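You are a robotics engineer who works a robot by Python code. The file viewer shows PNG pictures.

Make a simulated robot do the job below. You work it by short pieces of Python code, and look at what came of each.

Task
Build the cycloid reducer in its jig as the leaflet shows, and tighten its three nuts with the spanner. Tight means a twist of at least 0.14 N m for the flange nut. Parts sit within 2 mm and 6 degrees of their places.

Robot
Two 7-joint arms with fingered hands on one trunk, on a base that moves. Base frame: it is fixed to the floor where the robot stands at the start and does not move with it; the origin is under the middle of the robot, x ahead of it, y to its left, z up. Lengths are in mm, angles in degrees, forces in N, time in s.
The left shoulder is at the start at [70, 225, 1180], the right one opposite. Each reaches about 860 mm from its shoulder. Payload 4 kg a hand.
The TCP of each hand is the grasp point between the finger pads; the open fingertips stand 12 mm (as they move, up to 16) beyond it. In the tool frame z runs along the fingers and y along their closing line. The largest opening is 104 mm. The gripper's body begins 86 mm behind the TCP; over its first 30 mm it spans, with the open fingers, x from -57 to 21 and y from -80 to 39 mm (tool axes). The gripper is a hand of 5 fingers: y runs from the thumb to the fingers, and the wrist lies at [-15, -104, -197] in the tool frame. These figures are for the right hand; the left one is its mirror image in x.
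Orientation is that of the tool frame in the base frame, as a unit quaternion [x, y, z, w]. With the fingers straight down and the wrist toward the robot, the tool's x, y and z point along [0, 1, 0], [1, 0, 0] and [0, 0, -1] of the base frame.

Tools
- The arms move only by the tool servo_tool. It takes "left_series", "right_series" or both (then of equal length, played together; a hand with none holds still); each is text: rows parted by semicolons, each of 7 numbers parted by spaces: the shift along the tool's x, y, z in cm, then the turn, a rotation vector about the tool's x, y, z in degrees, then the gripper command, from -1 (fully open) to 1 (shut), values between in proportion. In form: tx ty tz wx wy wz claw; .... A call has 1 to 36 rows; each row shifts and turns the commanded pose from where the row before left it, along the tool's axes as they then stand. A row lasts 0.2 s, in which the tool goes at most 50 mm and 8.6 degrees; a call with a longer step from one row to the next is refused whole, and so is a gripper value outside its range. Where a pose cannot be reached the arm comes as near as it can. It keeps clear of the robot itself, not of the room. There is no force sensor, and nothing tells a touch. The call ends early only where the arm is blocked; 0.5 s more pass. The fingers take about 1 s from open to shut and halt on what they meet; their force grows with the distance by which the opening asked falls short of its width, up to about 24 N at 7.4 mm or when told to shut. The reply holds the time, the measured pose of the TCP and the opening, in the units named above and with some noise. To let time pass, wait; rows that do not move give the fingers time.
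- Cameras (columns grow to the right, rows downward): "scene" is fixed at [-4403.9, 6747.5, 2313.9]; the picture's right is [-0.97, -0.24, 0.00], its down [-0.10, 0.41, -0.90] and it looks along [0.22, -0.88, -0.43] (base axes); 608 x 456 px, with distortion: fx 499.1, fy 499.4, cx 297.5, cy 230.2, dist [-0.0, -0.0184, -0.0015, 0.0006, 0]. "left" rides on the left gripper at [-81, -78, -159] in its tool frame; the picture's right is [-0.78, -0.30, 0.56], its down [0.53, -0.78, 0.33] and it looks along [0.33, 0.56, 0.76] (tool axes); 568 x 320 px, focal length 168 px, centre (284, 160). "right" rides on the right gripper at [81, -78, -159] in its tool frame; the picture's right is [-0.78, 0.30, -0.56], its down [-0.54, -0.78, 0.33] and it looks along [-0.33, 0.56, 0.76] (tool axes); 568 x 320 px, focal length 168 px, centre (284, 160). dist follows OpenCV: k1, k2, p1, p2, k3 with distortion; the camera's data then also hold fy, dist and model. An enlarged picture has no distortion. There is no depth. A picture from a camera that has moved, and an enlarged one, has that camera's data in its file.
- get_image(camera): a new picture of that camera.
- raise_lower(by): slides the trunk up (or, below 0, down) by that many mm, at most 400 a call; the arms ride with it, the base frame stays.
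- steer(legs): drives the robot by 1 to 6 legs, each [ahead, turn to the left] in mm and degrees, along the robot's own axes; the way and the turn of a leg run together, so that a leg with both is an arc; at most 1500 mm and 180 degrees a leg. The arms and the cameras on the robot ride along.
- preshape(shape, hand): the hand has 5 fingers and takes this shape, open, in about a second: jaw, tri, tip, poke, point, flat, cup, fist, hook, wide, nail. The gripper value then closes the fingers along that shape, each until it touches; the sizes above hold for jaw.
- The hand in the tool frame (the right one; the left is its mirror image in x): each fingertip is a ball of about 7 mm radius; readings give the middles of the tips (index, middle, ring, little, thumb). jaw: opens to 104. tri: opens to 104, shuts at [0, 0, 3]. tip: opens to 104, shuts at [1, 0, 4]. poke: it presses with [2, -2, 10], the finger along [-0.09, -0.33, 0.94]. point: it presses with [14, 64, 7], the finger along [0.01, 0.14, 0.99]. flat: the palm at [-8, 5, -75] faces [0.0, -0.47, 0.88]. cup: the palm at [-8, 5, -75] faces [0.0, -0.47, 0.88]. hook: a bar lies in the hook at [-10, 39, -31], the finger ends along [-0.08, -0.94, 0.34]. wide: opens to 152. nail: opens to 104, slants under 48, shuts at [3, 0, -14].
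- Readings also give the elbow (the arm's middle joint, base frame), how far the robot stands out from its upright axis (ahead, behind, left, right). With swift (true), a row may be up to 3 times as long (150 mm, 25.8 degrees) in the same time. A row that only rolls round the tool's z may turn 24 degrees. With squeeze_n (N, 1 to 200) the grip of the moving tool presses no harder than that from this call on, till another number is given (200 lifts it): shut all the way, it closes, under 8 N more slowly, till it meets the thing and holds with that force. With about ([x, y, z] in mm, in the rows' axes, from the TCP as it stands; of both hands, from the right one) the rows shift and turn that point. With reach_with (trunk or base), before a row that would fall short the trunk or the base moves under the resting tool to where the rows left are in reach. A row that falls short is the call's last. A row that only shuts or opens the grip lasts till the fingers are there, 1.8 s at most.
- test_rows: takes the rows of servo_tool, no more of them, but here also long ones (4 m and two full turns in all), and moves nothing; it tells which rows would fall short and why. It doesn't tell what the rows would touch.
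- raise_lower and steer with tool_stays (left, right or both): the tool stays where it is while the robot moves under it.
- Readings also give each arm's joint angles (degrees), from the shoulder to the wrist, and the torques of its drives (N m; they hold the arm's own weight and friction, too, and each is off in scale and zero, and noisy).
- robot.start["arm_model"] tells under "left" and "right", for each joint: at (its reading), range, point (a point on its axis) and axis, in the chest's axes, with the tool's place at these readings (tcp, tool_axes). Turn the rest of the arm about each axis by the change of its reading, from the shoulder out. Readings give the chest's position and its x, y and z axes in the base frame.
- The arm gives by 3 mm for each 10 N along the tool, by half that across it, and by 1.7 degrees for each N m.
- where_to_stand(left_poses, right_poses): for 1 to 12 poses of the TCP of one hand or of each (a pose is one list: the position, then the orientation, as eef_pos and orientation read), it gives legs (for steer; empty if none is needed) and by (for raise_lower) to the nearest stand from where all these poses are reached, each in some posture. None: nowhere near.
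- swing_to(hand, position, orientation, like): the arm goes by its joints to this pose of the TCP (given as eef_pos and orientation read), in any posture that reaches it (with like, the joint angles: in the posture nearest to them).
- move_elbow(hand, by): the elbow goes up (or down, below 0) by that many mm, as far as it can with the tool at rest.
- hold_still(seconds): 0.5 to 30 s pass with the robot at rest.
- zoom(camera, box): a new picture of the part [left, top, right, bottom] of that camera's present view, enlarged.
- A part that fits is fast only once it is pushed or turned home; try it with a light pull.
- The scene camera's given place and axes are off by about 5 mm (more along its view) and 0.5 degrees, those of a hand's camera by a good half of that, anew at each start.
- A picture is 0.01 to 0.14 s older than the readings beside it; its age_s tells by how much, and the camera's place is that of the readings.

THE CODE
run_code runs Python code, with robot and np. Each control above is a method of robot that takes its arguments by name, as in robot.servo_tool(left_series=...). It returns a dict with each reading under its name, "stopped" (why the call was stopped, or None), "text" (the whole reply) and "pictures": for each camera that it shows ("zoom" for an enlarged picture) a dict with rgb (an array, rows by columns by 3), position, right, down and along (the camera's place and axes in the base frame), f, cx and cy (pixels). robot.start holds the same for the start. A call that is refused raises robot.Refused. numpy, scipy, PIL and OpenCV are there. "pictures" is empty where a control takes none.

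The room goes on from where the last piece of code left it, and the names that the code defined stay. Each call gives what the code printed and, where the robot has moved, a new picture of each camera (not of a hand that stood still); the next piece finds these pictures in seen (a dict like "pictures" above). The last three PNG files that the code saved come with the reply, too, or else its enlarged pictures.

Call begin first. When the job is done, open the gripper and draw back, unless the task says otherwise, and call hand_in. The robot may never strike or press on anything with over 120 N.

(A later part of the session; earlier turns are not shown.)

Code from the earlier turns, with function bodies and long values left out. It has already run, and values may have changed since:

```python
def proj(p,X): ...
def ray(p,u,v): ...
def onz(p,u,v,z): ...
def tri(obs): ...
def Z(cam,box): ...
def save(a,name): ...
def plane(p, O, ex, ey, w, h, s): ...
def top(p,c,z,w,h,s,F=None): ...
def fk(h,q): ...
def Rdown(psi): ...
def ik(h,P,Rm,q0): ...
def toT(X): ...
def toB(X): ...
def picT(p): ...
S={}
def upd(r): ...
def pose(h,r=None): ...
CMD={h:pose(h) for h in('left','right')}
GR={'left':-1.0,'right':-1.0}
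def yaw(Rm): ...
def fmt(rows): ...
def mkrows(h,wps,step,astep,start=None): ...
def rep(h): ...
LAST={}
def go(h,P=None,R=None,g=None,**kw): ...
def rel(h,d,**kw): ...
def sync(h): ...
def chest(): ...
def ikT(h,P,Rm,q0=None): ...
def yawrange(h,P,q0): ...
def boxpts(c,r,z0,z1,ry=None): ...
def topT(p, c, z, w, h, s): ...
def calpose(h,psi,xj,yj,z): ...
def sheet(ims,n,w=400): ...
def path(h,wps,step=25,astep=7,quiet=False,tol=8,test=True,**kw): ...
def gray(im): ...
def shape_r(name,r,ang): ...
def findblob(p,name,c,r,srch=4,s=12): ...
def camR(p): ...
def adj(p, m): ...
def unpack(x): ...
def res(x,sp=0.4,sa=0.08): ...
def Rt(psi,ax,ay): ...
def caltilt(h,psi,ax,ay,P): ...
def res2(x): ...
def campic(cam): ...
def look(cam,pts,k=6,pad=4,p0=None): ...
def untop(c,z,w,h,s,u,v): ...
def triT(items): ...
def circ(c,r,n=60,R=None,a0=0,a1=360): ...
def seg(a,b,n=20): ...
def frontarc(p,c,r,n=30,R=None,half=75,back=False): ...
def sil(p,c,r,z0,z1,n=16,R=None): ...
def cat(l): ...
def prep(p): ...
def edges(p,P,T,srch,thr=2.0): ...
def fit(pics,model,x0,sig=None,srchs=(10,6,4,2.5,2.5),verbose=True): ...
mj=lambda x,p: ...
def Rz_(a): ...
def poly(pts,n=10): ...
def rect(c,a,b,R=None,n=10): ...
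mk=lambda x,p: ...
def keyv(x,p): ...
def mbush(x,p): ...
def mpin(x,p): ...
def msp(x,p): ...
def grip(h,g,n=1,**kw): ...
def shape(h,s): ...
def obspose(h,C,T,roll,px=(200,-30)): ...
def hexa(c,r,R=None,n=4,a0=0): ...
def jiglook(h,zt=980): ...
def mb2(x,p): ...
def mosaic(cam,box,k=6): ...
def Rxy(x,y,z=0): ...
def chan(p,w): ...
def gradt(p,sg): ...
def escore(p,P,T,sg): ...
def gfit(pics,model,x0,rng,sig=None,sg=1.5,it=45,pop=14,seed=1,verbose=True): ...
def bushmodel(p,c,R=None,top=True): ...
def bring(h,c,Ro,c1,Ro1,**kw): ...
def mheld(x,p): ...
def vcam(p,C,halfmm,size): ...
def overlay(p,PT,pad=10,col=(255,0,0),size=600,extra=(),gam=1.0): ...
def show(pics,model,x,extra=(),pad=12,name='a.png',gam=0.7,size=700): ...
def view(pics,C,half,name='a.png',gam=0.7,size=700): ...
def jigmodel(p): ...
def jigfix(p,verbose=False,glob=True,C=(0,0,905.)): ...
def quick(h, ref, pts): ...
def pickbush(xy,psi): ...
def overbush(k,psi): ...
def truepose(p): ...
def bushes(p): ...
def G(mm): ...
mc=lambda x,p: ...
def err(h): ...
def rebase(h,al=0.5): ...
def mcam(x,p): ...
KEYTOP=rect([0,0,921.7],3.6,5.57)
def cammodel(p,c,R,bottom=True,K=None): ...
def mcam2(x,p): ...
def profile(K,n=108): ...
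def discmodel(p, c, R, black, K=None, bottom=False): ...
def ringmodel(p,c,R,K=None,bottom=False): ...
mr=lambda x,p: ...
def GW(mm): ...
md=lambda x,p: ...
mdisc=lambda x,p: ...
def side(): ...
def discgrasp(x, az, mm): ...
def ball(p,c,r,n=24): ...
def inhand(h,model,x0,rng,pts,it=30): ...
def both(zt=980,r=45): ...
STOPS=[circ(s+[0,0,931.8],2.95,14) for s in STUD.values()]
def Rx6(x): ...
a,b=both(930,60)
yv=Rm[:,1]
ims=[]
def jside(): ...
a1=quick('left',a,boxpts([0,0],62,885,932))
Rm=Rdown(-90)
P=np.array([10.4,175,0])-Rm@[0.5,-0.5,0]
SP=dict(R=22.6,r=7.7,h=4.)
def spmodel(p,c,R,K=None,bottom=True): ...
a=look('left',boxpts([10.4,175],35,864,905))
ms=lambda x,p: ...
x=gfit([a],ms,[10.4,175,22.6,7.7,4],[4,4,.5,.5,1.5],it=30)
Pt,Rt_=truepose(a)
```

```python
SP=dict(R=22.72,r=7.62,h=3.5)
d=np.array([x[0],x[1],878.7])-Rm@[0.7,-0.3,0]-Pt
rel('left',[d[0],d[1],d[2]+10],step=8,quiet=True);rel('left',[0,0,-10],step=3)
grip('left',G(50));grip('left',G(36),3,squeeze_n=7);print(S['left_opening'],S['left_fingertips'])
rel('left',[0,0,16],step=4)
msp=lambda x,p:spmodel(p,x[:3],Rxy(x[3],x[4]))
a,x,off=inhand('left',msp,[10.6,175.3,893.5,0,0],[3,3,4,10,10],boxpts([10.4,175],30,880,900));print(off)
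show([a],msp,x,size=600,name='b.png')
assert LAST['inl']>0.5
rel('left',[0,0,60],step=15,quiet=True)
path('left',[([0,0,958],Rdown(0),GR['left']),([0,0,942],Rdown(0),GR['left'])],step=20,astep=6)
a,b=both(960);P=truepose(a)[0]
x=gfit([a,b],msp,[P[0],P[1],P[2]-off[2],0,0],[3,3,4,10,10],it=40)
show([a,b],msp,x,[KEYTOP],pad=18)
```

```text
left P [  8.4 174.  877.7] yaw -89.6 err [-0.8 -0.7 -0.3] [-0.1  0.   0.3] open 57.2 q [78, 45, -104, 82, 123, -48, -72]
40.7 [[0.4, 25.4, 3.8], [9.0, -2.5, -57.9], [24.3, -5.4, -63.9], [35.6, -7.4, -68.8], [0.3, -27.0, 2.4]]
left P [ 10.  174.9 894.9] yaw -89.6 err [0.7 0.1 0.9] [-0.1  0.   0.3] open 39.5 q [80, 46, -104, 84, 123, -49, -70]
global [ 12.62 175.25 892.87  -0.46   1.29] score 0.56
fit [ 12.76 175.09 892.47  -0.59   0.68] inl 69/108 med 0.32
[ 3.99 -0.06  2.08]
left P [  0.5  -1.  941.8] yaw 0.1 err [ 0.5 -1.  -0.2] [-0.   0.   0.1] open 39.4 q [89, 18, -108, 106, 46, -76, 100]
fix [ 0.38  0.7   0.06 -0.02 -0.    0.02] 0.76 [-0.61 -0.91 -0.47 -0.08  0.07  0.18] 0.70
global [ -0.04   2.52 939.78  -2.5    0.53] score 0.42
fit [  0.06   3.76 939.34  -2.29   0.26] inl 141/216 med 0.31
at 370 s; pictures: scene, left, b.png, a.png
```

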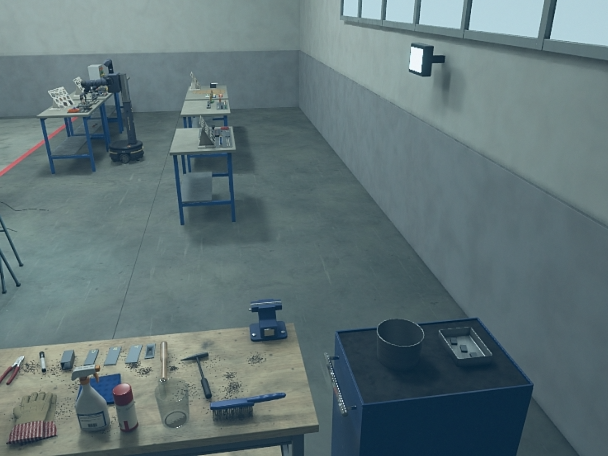

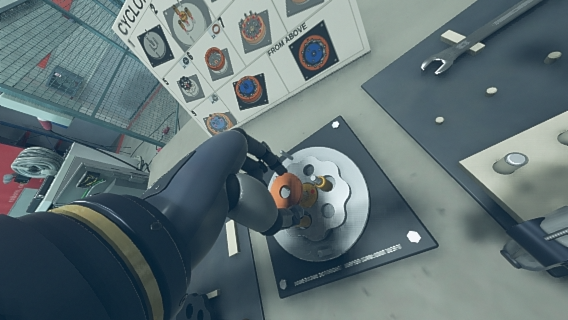

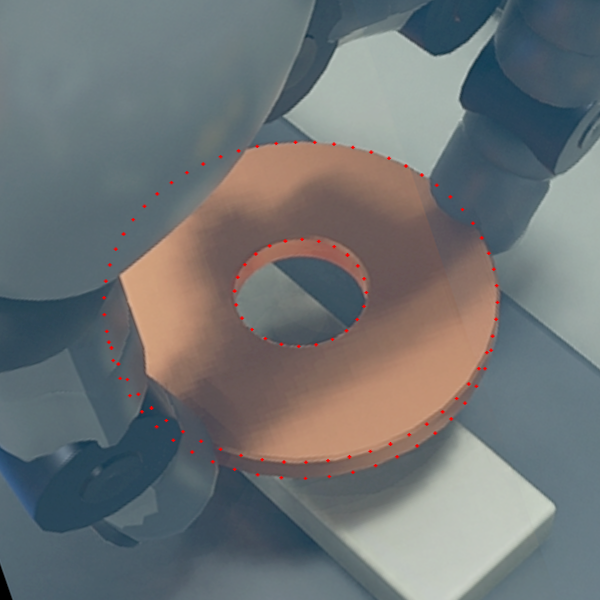

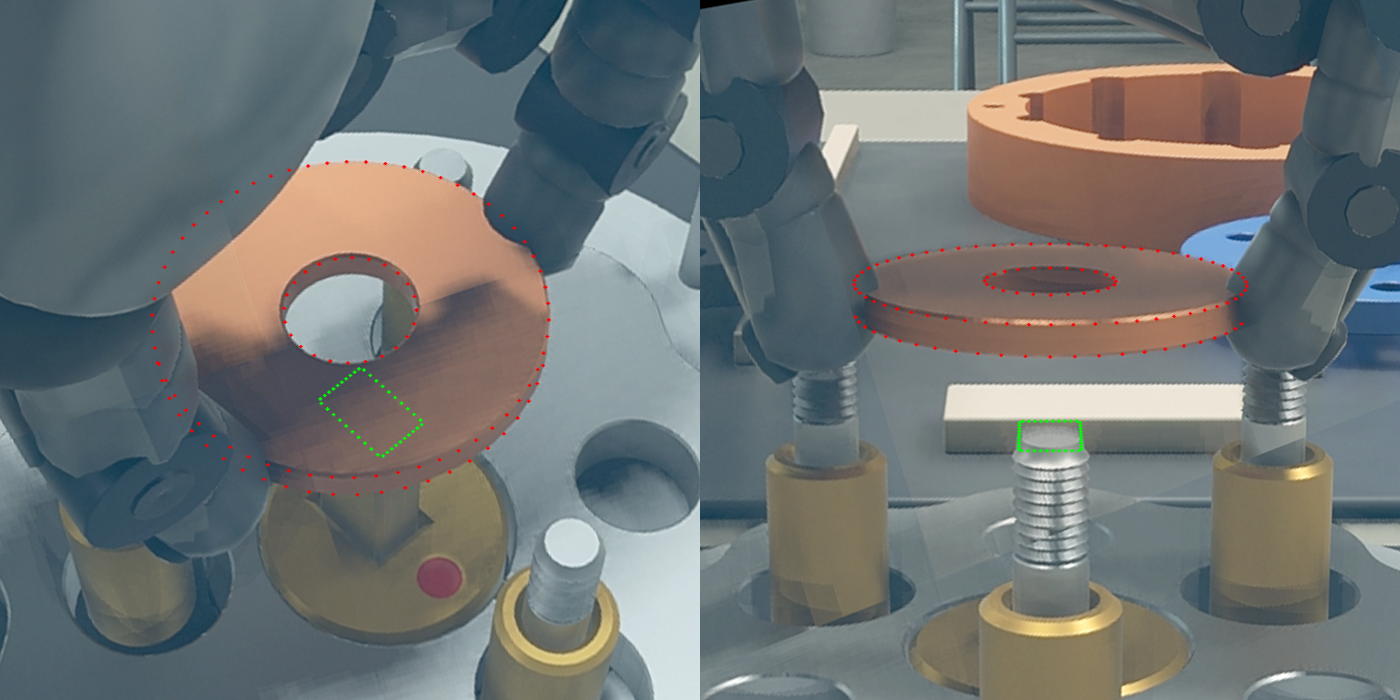

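```python
bring('left',x[:3],Rxy(x[3],x[4]),[0,0,937],np.eye(3),step=3,astep=1.5);rel('left',[0,0,-9],step=3,quiet=True)
a,b=both(950)
x=gfit([a,b],msp,[0,0,928,0,0],[3,3,3,5,5],it=30)
show([a,b],msp,x,[KEYTOP],pad=18)
```

```text
left P [  0.2  -5.2 940.3] yaw 0.1 err [ 0.3 -1.3  0.8] [ 0.3 -0.1  0.1] open 39.4 q [90, 16, -109, 105, 46, -78, 100]
fix [ 1.19  0.09  0.66 -0.07 -0.02  0.07] 0.77 [-0.73 -0.77 -0.42 -0.09  0.08  0.19] 0.69
global [ -0.53   0.01 929.14  -0.19   0.08] score 0.54
fit [ -0.49  -0.06 929.13   0.2   -0.12] inl 132/216 med 0.36
at 371 s; pictures: scene, left, a.png
```

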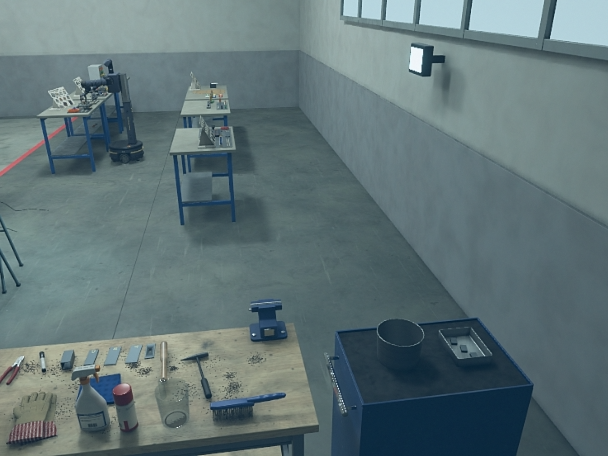

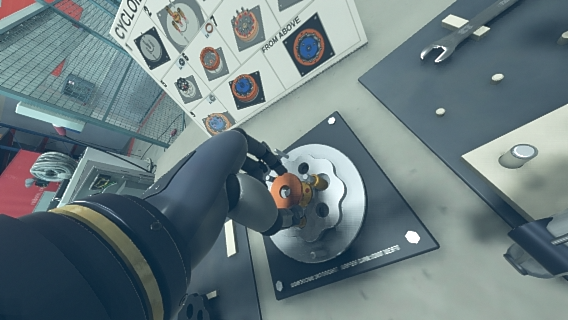

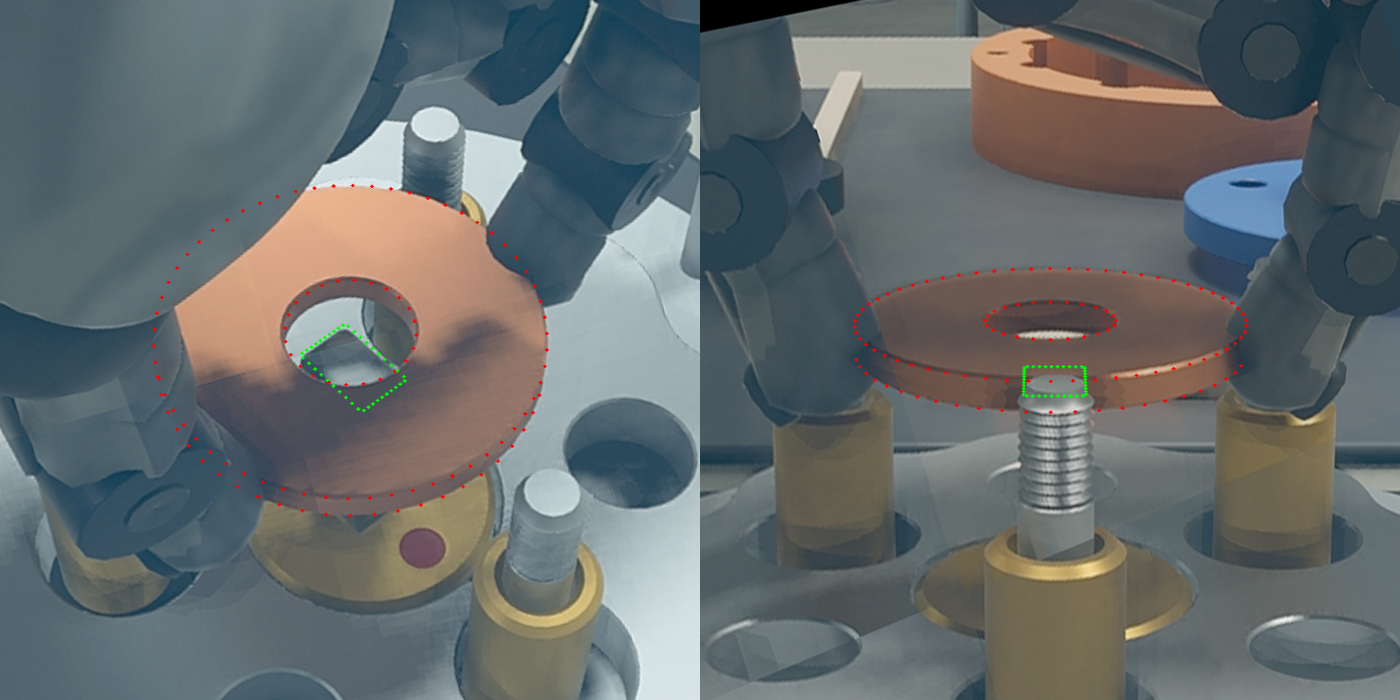

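```python
rel('left',[0.45,0.05,-1],step=2,quiet=True);rel('left',[0,0,-10.5],step=2.5)
a1=quick('left',a,boxpts([0,0],35,885,945));b1=quick('right',b,boxpts([0,0],35,885,945))
x=gfit([a1,b1],msp,[0,0,917.6,0,0],[2,2,4,10,6],it=25)
show([a1,b1],msp,x,[KEYTOP],pad=18)
```

```text
left P [  0.4  -4.5 918.6] yaw -0.1 err [ 0.  -0.7 -0.4] [ 0.4 -0.  -0.1] open 38.1 q [87, 15, -110, 103, 44, -77, 100]
global [  1.98   0.98 917.11  -0.07   0.28] score 0.36
fit [  2.6    0.65 917.5    0.18   0.18] inl 85/216 med 0.56
at 373 s; pictures: scene, left, a.png
```

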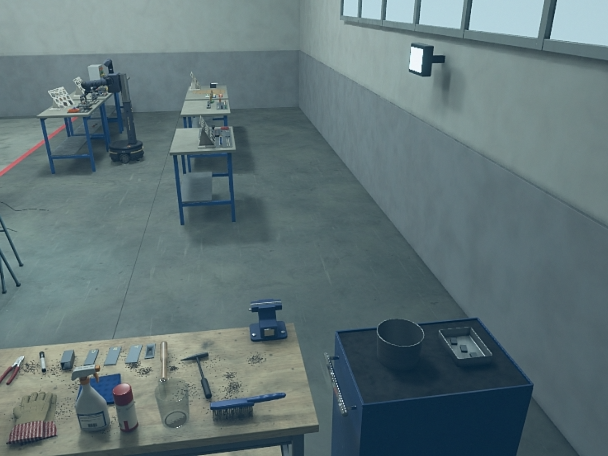

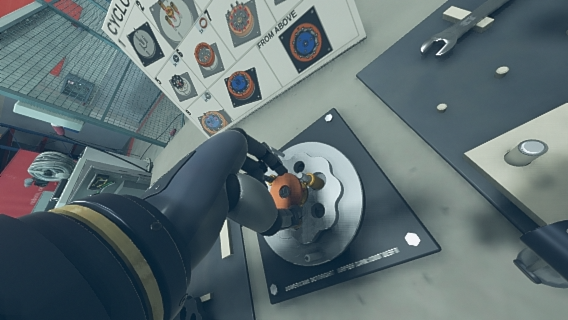

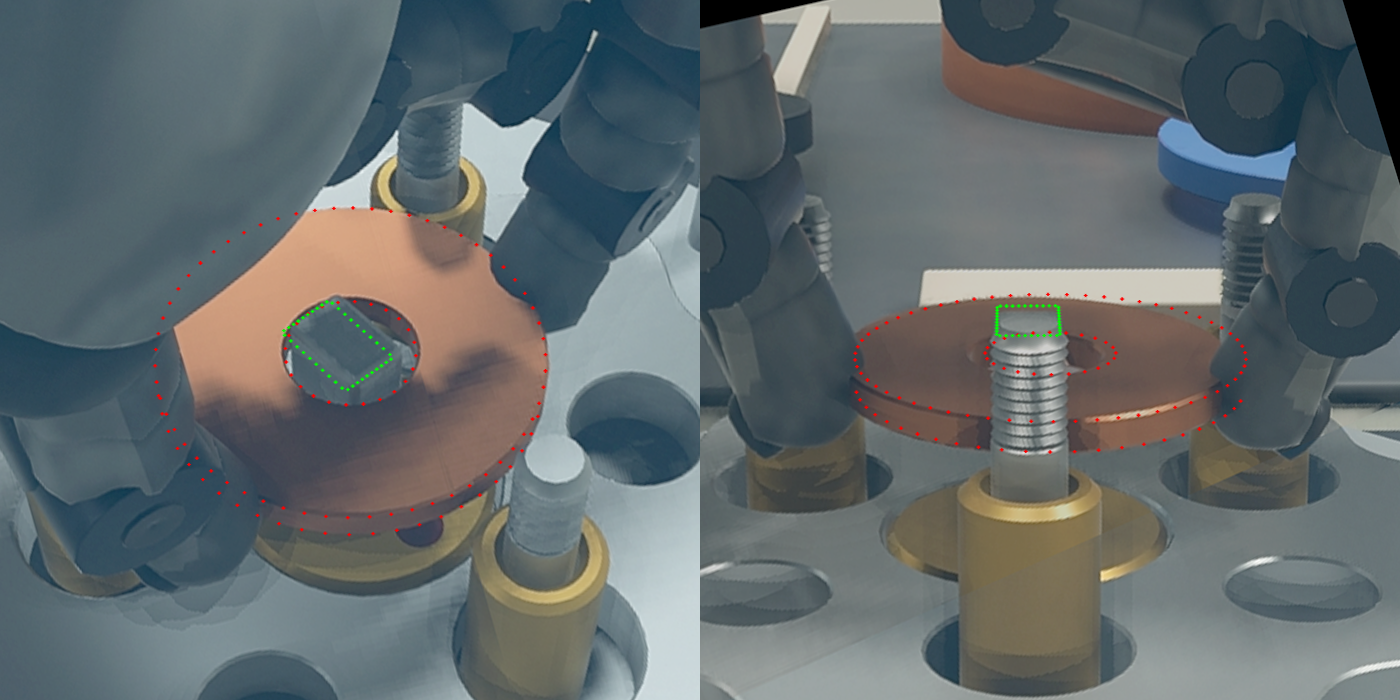

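```python
rel('left',[-0.7,0,-8],step=2)
grip('left',G(53),3)
rel('left',[0,0,65],step=10)
go('left',[-40,130,990],0)
a,b=both(930)
x=gfit([a,b],msp,[0,0,901,0,0],[2,2,4,6,6],it=25)
show([a,b],msp,x,[KEYTOP],pad=35)
```

```text
left P [ -2.4  -5.1 912.9] yaw -0.1 err [-2.  -1.3  1.9] [ 0.3 -0.1 -0.1] open 37.4 q [86, 15, -110, 103, 43, -76, 100]
left P [ -2.   -4.9 976.8] yaw 0.0 err [-1.6 -1.1  0.8] [ 0.3 -0.1  0. ] open 53.8 q [91, 17, -106, 106, 48, -80, 98]
left P [-41.2 130.1 990.7] yaw -0.1 err [-1.2  0.1  0.7] [ 0.1  0.2 -0.1] open 53.8 q [95, 44, -109, 127, 45, -74, 94]
fix [-0.49  1.7   0.75 -0.09 -0.04 -0.03] 0.96 [-1.09 -0.3  -0.12 -0.1   0.05  0.2 ] 0.77
global [ -0.58  -0.21 901.05   0.47  -0.07] score 0.69
fit [ -0.48  -0.36 901.1    0.49  -0.04] inl 145/216 med 0.41
at 380 s; pictures: scene, left, a.png
```

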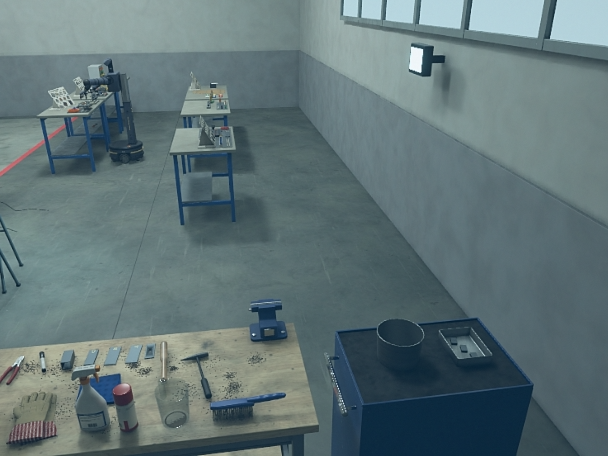

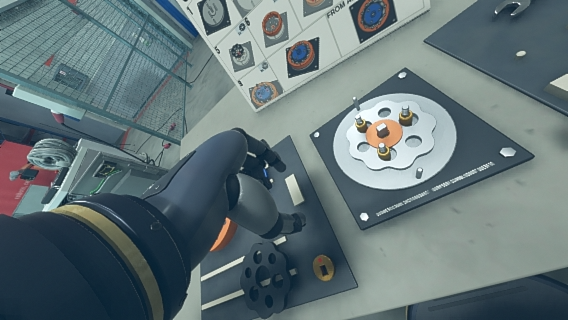

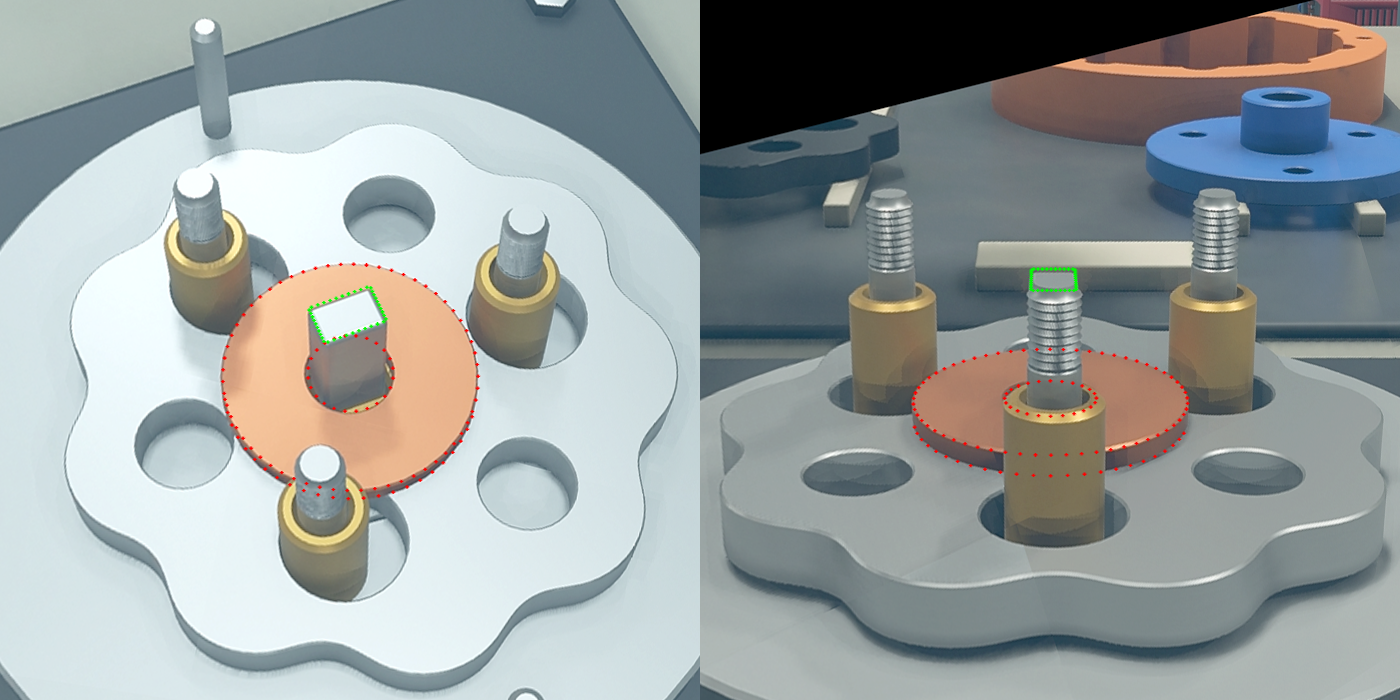

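```python
Rm=Rdown(-90);P=np.array([-124.7,175,0])-Rm@[0.5,-0.5,0]
path('left',[(P+[0,0,960],Rm,G(47)),(P+[0,0,900],Rm,G(47))]);print(rebase('left'),S['left_fingertips'])
a=look('left',boxpts([-124.7,175],30,864,900))
mc=lambda x,p:cammodel(p,[x[0],x[1],874.6],Rz_(x[2]))
x=gfit([a],mc,[-124.7,175,0],[4,4,4],it=20);Pt,Rt_=truepose(a);print(Pt);assert LAST['inl']>0.45
ov=overlay(a,mc(x,a),size=600)
d=np.array([x[0],x[1],875.8])-Rm@[0.5,-0.3,0]-Pt
rel('left',[d[0],d[1],d[2]+10],step=8,quiet=True);rel('left',[0,0,-10],step=3)
grip('left',G(38));grip('left',G(20),3,squeeze_n=10);print(S['left_opening'],S['left_fingertips'])
rel('left',[0,0,16],step=4)
a,x,off=inhand('left',mcam,[x[0],x[1],890.5,0,0,0],[4,4,4,10,10,8],boxpts([-124.7,175],25,875,900),it=40);print(off)
save(sheet([ov,overlay(a,mcam(x,a),size=600)],2,600),'b.png')
assert LAST['inl']>0.45
rel('left',[0,0,65],step=15,quiet=True)
path('left',[([0,0,962],Rdown(0),GR['left']),([0,0,948],Rdown(0),GR['left'])],step=20,astep=6)
a,b=both(960);P=truepose(a)[0]
x=gfit([a,b],mcam,[P[0],P[1]+off[0],P[2]-off[2],0,0,90],[3,3,3,8,8,6],it=40)
show([a,b],mcam,x,[KEYTOP],pad=18)
```

```text
left P [-124.2  173.9  901. ] yaw -90.2 err [ 1.  -0.6  1. ] [ 0.2 -0.  -0.2] open 47.5 q [91, 60, -121, 115, 110, -35, -55]
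[ 0.41 -0.38  1.43] [[0.0, 30.8, 3.9], [8.9, -4.1, -48.0], [25.0, -7.0, -56.5], [35.6, -7.4, -61.8], [-0.8, -31.9, 3.3]]
global [-125.13  174.63    0.06] score 0.80
fit [-125.12  174.65    0.02] inl 101/110 med 0.25
[-124.79  174.12  901.43]
left P [-125.2  173.8  876.4] yaw -90.2 err [ 0.6 -0.7  1.3] [-0.2  0.  -0.1] open 47.5 q [86, 58, -121, 112, 110, -32, -57]
29.4 [[0.3, 20.8, 3.8], [8.6, -3.0, -56.9], [25.8, -5.6, -63.9], [37.2, -4.6, -68.9], [-0.7, -20.5, 3.2]]
left P [-125.7  174.5  891.3] yaw -90.1 err [ 0.1 -0.1  0.2] [ 0.2 -0.1 -0. ] open 29.5 q [88, 59, -121, 114, 109, -33, -56]
global [-123.61  173.39  887.91    1.06   -0.46    1.53] score 0.59
fit [-123.48  173.31  887.52    0.85    0.15    0.83] inl 81/110 med 0.28
[1.37 0.72 4.19]
left P [ -0.5  -0.8 948.5] yaw 0.3 err [-0.5 -0.8  0.5] [0.2 0.1 0.3] open 29.0 q [86, 19, -104, 106, 45, -79, 97]
fix [ 0.35 -0.92 -0.32 -0.06  0.16  0.06] 0.78 [-0.6  -0.93 -0.47 -0.07  0.06  0.17] 0.74
global [  0.7    0.9  945.53  -0.38   0.24  89.71] score 0.52
fit [  0.65   0.96 945.55  -0.4   -0.01  89.54] inl 150/220 med 0.19
at 394 s; pictures: scene, left, b.png, a.png
```

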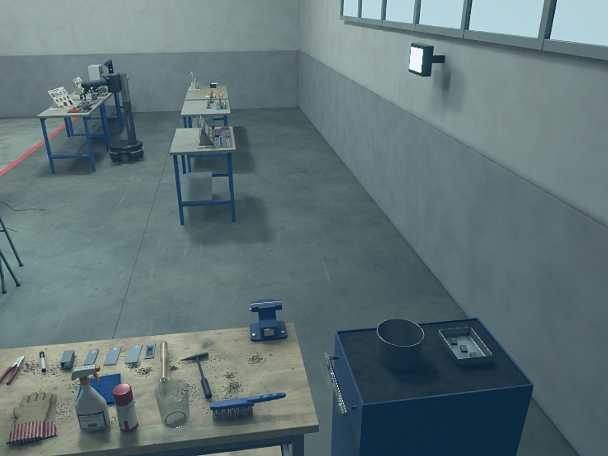

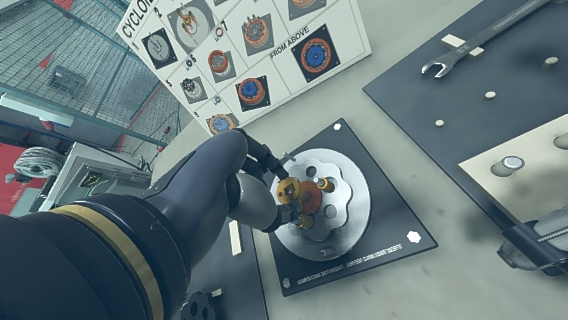

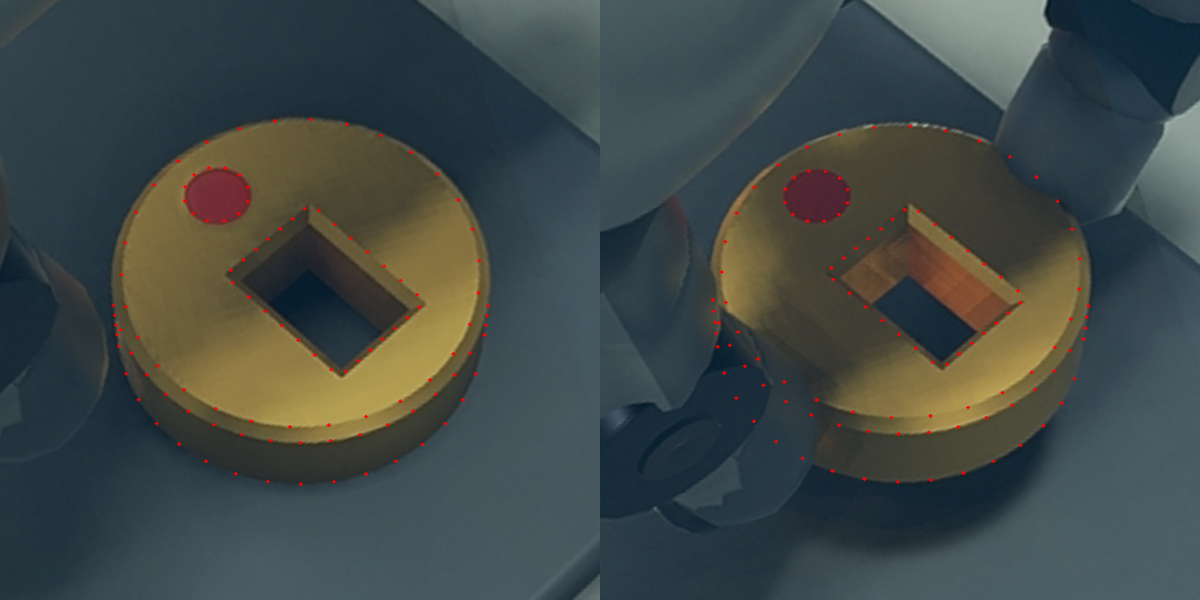

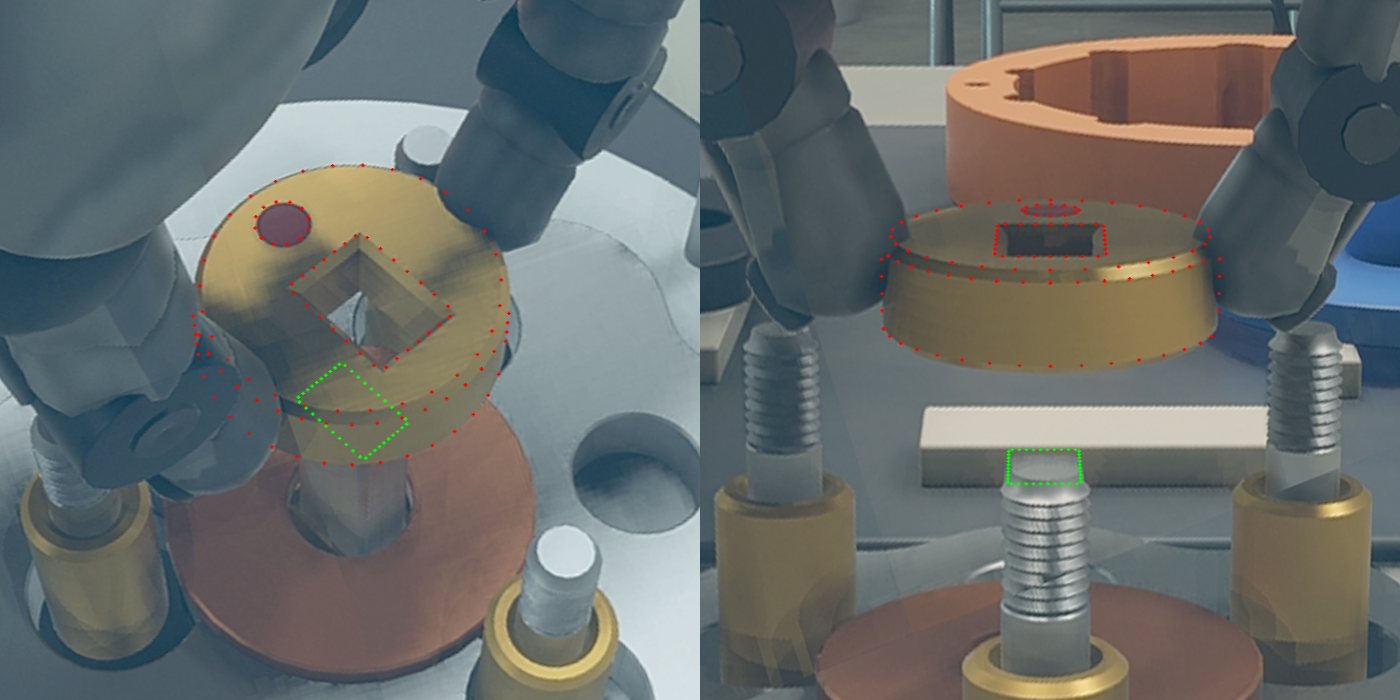

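```python
bring('left',x[:3],Rx6(x),[0,3,943],Rz_(90),step=3,astep=1.5);rel('left',[0,0,-8.5],step=3,quiet=True)
a,b=both(950)
x=gfit([a,b],mcam,[0,3,934.5,0,0,90],[2,2,2,3,3,3],it=30)
show([a,b],mcam,x,[KEYTOP],pad=18)
```

```text
left P [ -1.    0.3 945.5] yaw 0.8 err [-0.4 -1.7  0.1] [0.4 0.1 0.3] open 29.0 q [86, 19, -104, 106, 44, -79, 97]
fix [-0.08 -0.25  0.91  0.05  0.04 -0.  ] 0.77 [-0.76 -0.73 -0.44 -0.08  0.06  0.19] 0.67
global [ -0.54   2.92 934.67  -0.26  -0.43  91.48] score 0.52
fit [ -0.59   2.96 934.67  -0.26  -0.38  90.95] inl 147/220 med 0.21
at 396 s; pictures: scene, left, a.png
```

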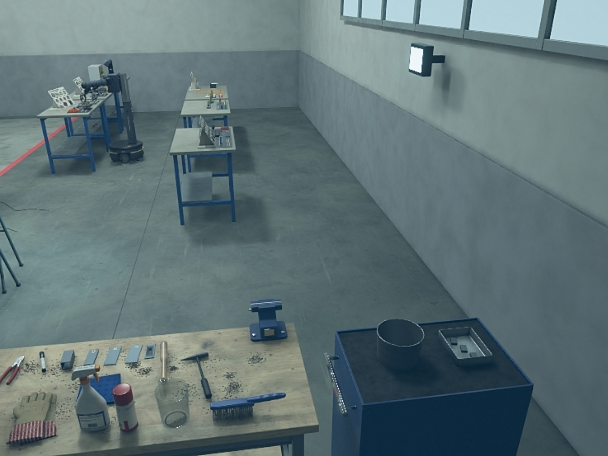

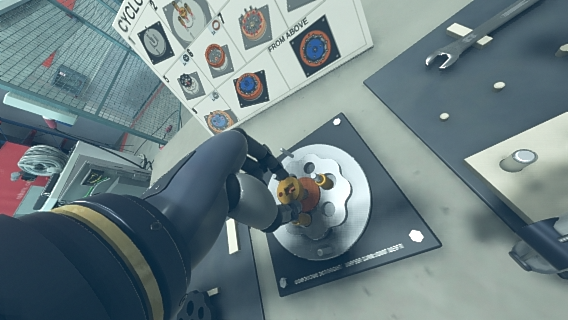

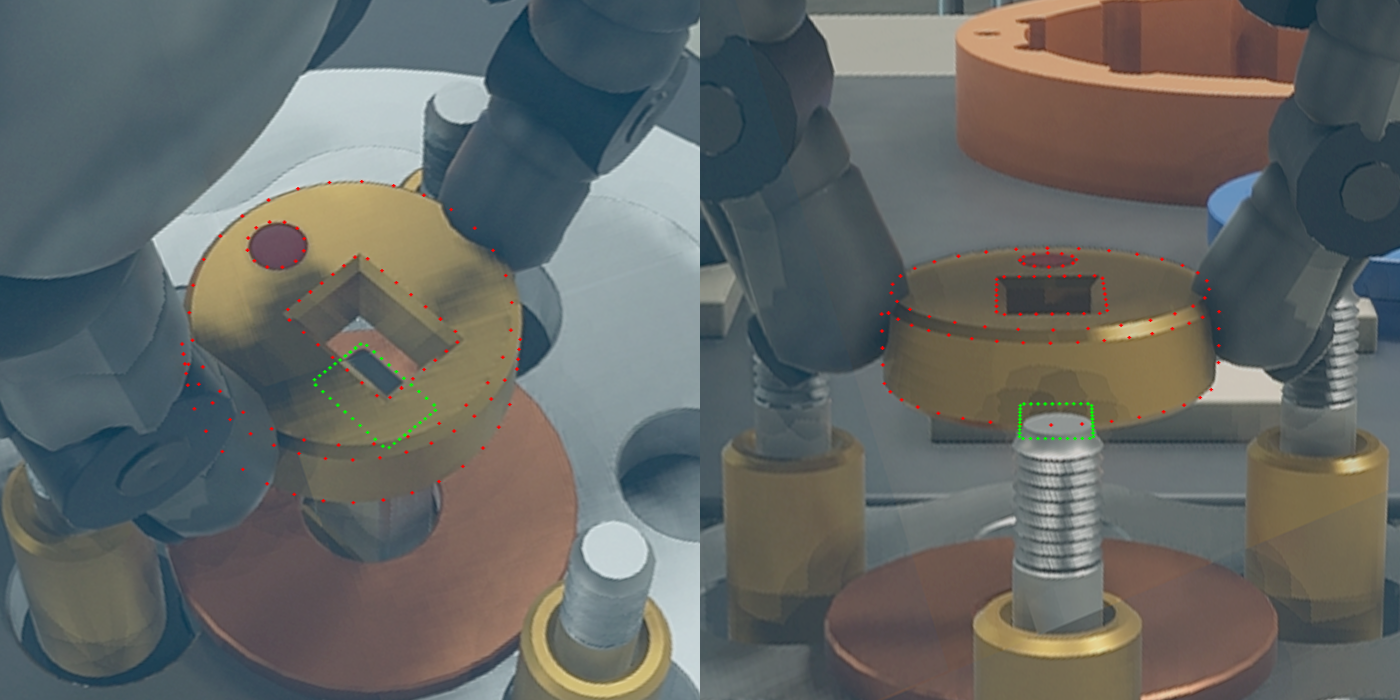

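```python
bring('left',x[:3],Rz_(x[5]),[-0.1,3,933.7],Rz_(90.2),step=2,quiet=True);rel('left',[0,0,-14],step=2.5)
a,b=both(945)
x=gfit([a,b],mcam,[0,3,919.7,0,0,90],[2,2,4,5,5,3],it=25)
show([a,b],mcam,x,[KEYTOP],pad=22)
```

```text
left P [  0.3   2.3 922.7] yaw -0.1 err [0.5 0.3 0.7] [0.2 0.1 0.2] open 28.9 q [84, 19, -105, 105, 42, -77, 97]
fix [-0.22 -1.13 -0.2  -0.06  0.08  0.04] 0.76 [-0.71 -0.82 -0.43 -0.07  0.04  0.17] 0.67
global [  0.1    3.32 919.58  -0.48   0.34  90.01] score 0.52
fit [  0.19   3.36 919.5   -0.58  -0.27  90.17] inl 152/220 med 0.37
at 398 s; pictures: scene, left, a.png
```

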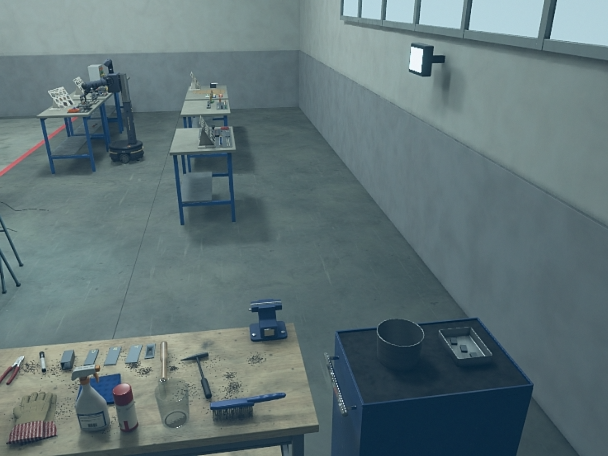

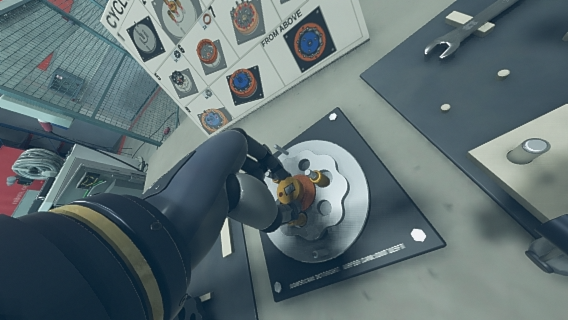

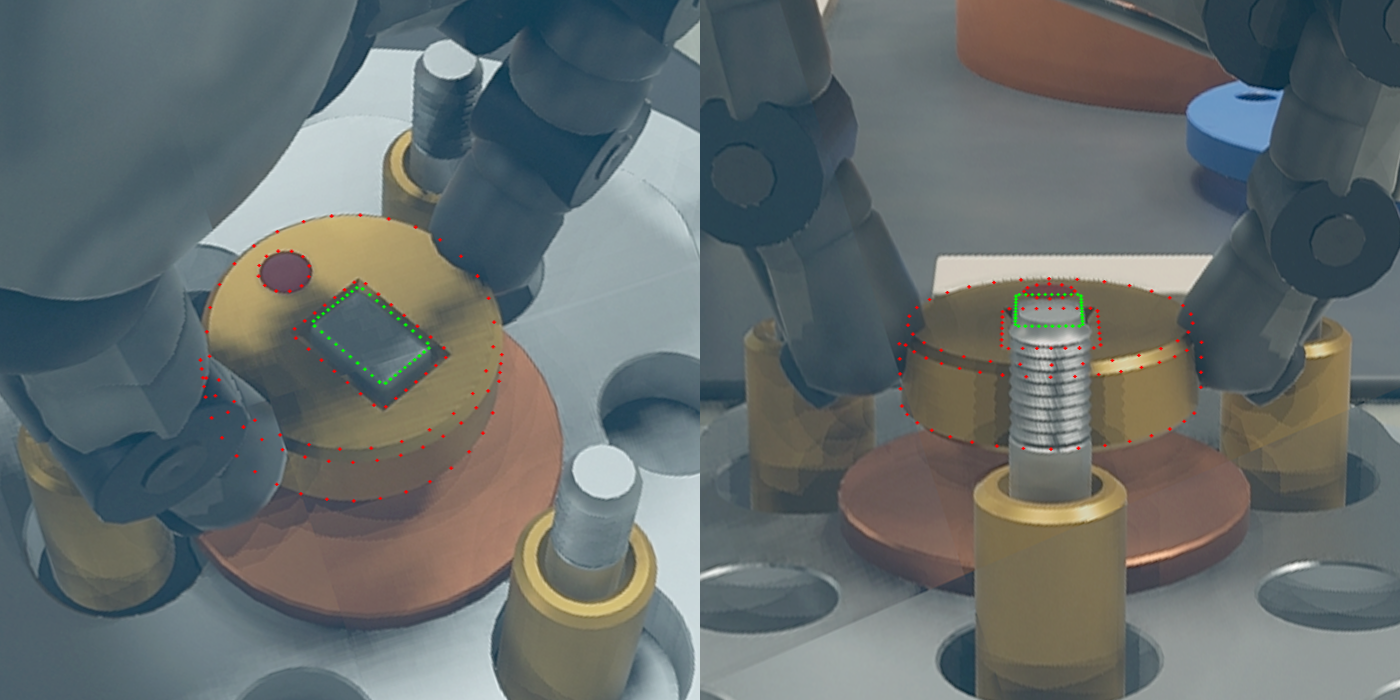

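```python
rel('left',[0,-0.2,-5],step=2)
grip('left',G(41),3)
rel('left',[0,0,65],step=10)
go('left',[-40,130,990],0);shape('left','jaw');grip('left',G(84),2)
a,b=both(930)
x=gfit([a,b],mcam,[0,3,911,0,0,90],[2,2,4,3,3,3],it=25)
show([a,b],mcam,x,[KEYTOP],pad=35,name='b.png')
c=np.array([-106.3,284.5,0]);Rm=Rdown(-115.2);P=c-Rm@[-1,-17.8,0]
path('left',[(P+[0,0,960],Rm,G(84)),(P+[0,0,903],Rm,G(84))],step=30,astep=8);print(rebase('left'))
print(S['left_opening'],S['left_fingertips'])
a=look('left',boxpts(c,70,872,905))
md=lambda x,p:discmodel(p,[x[0],x[1],883.2],Rz_(x[2]),True)
x=gfit([a],md,[c[0],c[1],4.8],[5,5,4],it=20);Pt,Rt_=truepose(a);print(Pt,yaw(Rt_),CMD['left'][0],Rt_.T@([x[0],x[1],883.2]-Pt))
show([a],md,x,[ball(a,Pt+Rt_@S['left_fingertips'][4],7.6)],pad=20,size=900)
```

```text
left P [  0.1   2.  915.4] yaw -0.1 err [ 0.3  0.2 -1.6] [0.2 0.1 0.2] open 28.9 q [83, 19, -106, 104, 41, -77, 97]
left P [ -1.8   1.9 983.8] yaw -0.2 err [-1.6  0.1  1.8] [0.3 0.  0.1] open 41.2 q [90, 20, -101, 108, 49, -81, 95]
left P [-38.8 130.4 991.8] yaw -0.2 err [1.2 0.4 1.8] [ 0.1  0.1 -0.2] open 41.2 q [91, 45, -104, 127, 45, -77, 91]
fix [-0.43  0.6   0.08 -0.03  0.02 -0.05] 0.96 [-0.65 -0.79 -0.41 -0.06  0.08  0.2 ] 0.77
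global [  0.17   2.72 911.24  -0.38  -0.09  90.29] score 0.65
fit [  0.17   2.75 911.34  -0.12   0.13  89.84] inl 178/220 med 0.39
left P [-114.1  266.9  905.1] yaw -115.2 err [-1.1 -1.   2.1] [-0.3  0.2  0. ] open 85.3 q [84, 64, -109, 100, 124, -64, -95]
[-1.63 -2.05  2.37]
85.3 [[-5.9, 48.9, 4.7], [10.6, 50.1, 4.0], [26.0, 49.7, 0.5], [43.2, 49.6, -14.8], [-0.7, -50.2, 2.6]]
global [-107.2   284.36    4.86] score 0.53
fit [-107.21  284.21    4.83] inl 131/246 med 0.71
[-114.6   265.92  905.37] -115.24060379728351 [-113.79  266.94  904.18] [ -1.02 -19.75  22.12]
at 410 s; pictures: scene, left, b.png, a.png
```

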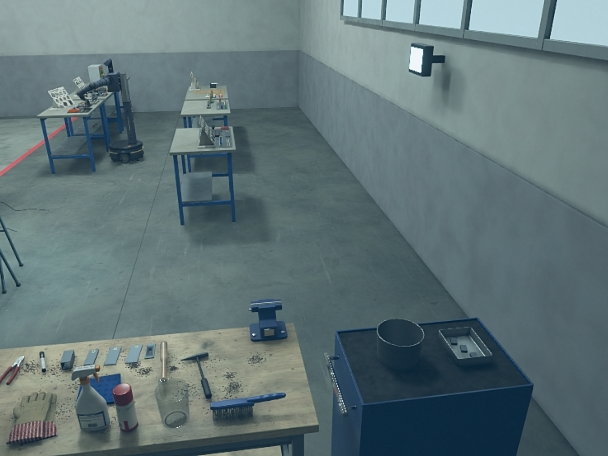

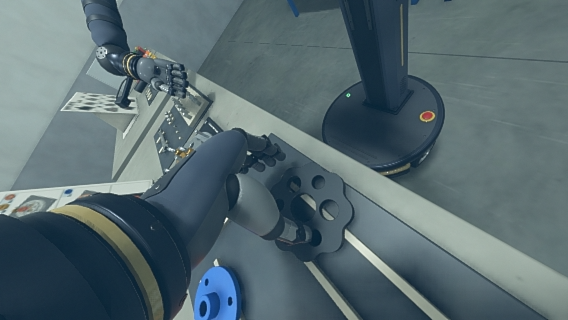

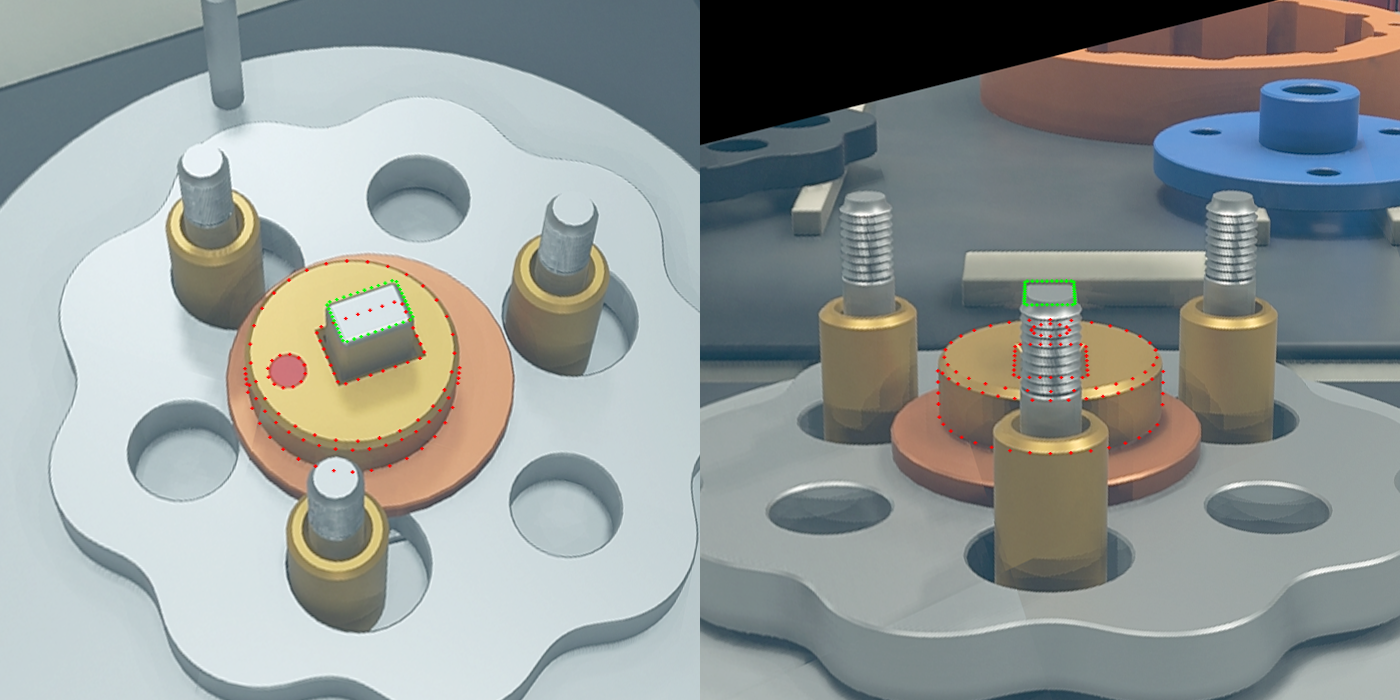

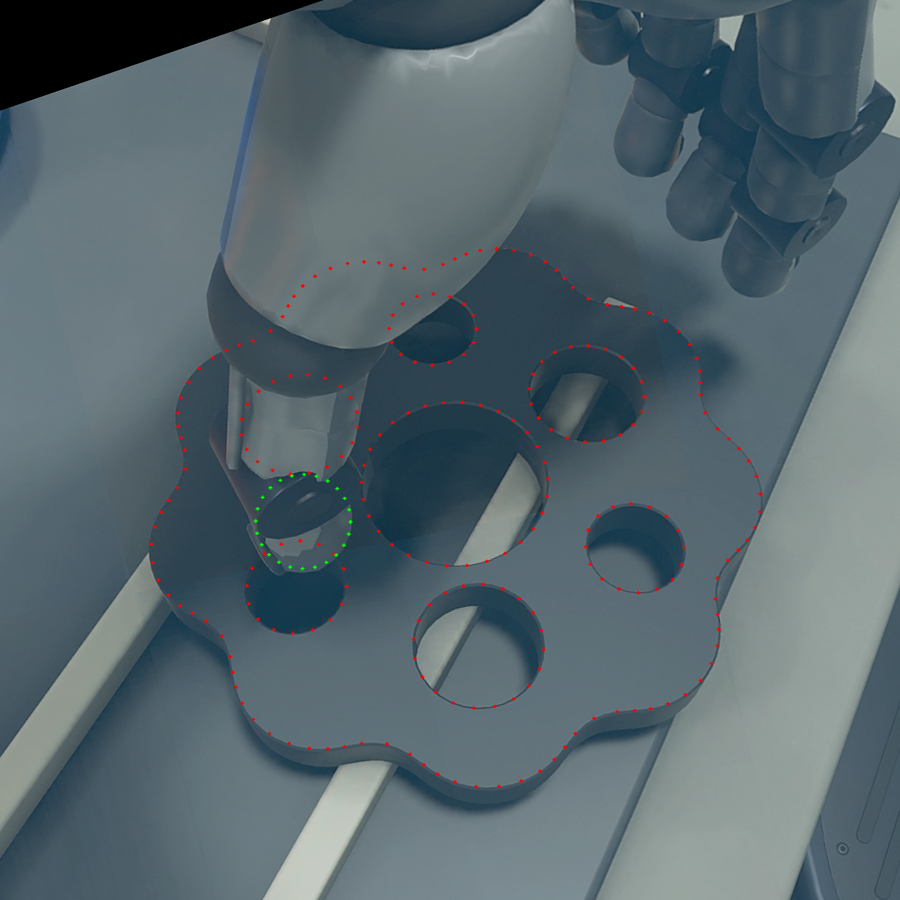

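```python
mblk=lambda x,p:discmodel(p,x[:3],Rxy(x[3],x[4])@Rz_(x[5]),True,bottom=True)
m4=lambda x,p:mblk([*x[:3],0,0,x[3]],p)
x=fit([a],m4,[x[0],x[1],883.2,x[2]],srchs=(4,3,2,2));print(Rt_.T@(x[:3]-Pt))
d=x[:3]-Rt_@[-1,-17.8,-11.5+23]-Pt;d=x[:3]-Rt_@[-1,-17.8,11.8]-Pt;print(d)
rel('left',d,step=3)
a=look('left',boxpts(c,70,872,905));Pt,Rt_=truepose(a)
x=gfit([a],m4,x,[3,3,2,2],it=25);print(Rt_.T@(x[:3]-Pt),S['left_fingertips'][4])
ims=[];side();save(ims[0],'b.png')
show([a],m4,x,[ball(a,Pt+Rt_@S['left_fingertips'][4],7.6)],pad=20,size=900)
```

```text
fit [-107.48  284.85  884.44    4.95] inl 164/282 med 0.58
[ -1.55 -20.21  20.87]
[ 0.49  2.41 -9.08]
left P [-114.2  270.6  894.3] yaw -115.1 err [-0.9  1.2 -0.8] [-0.1  0.1  0.1] open 85.3 q [82, 64, -109, 99, 124, -63, -96]
global [-107.15  285.21  882.57    4.91] score 0.53
fit [-107.29  285.4   883.03    4.91] inl 169/282 med 0.51
[ -0.51 -17.74  11.78] [-0.7, -50.2, 2.6]
85.3 [[-5.9, 48.9, 4.7], [10.6, 50.1, 4.0], [26.0, 49.7, 0.5], [43.2, 49.6, -14.8], [-0.7, -50.2, 2.6]] [10.56, 1.24, 5.93, 0.8, 0.65, -0.07, 0.07]
at 411 s; pictures: scene, left, b.png, a.png
```

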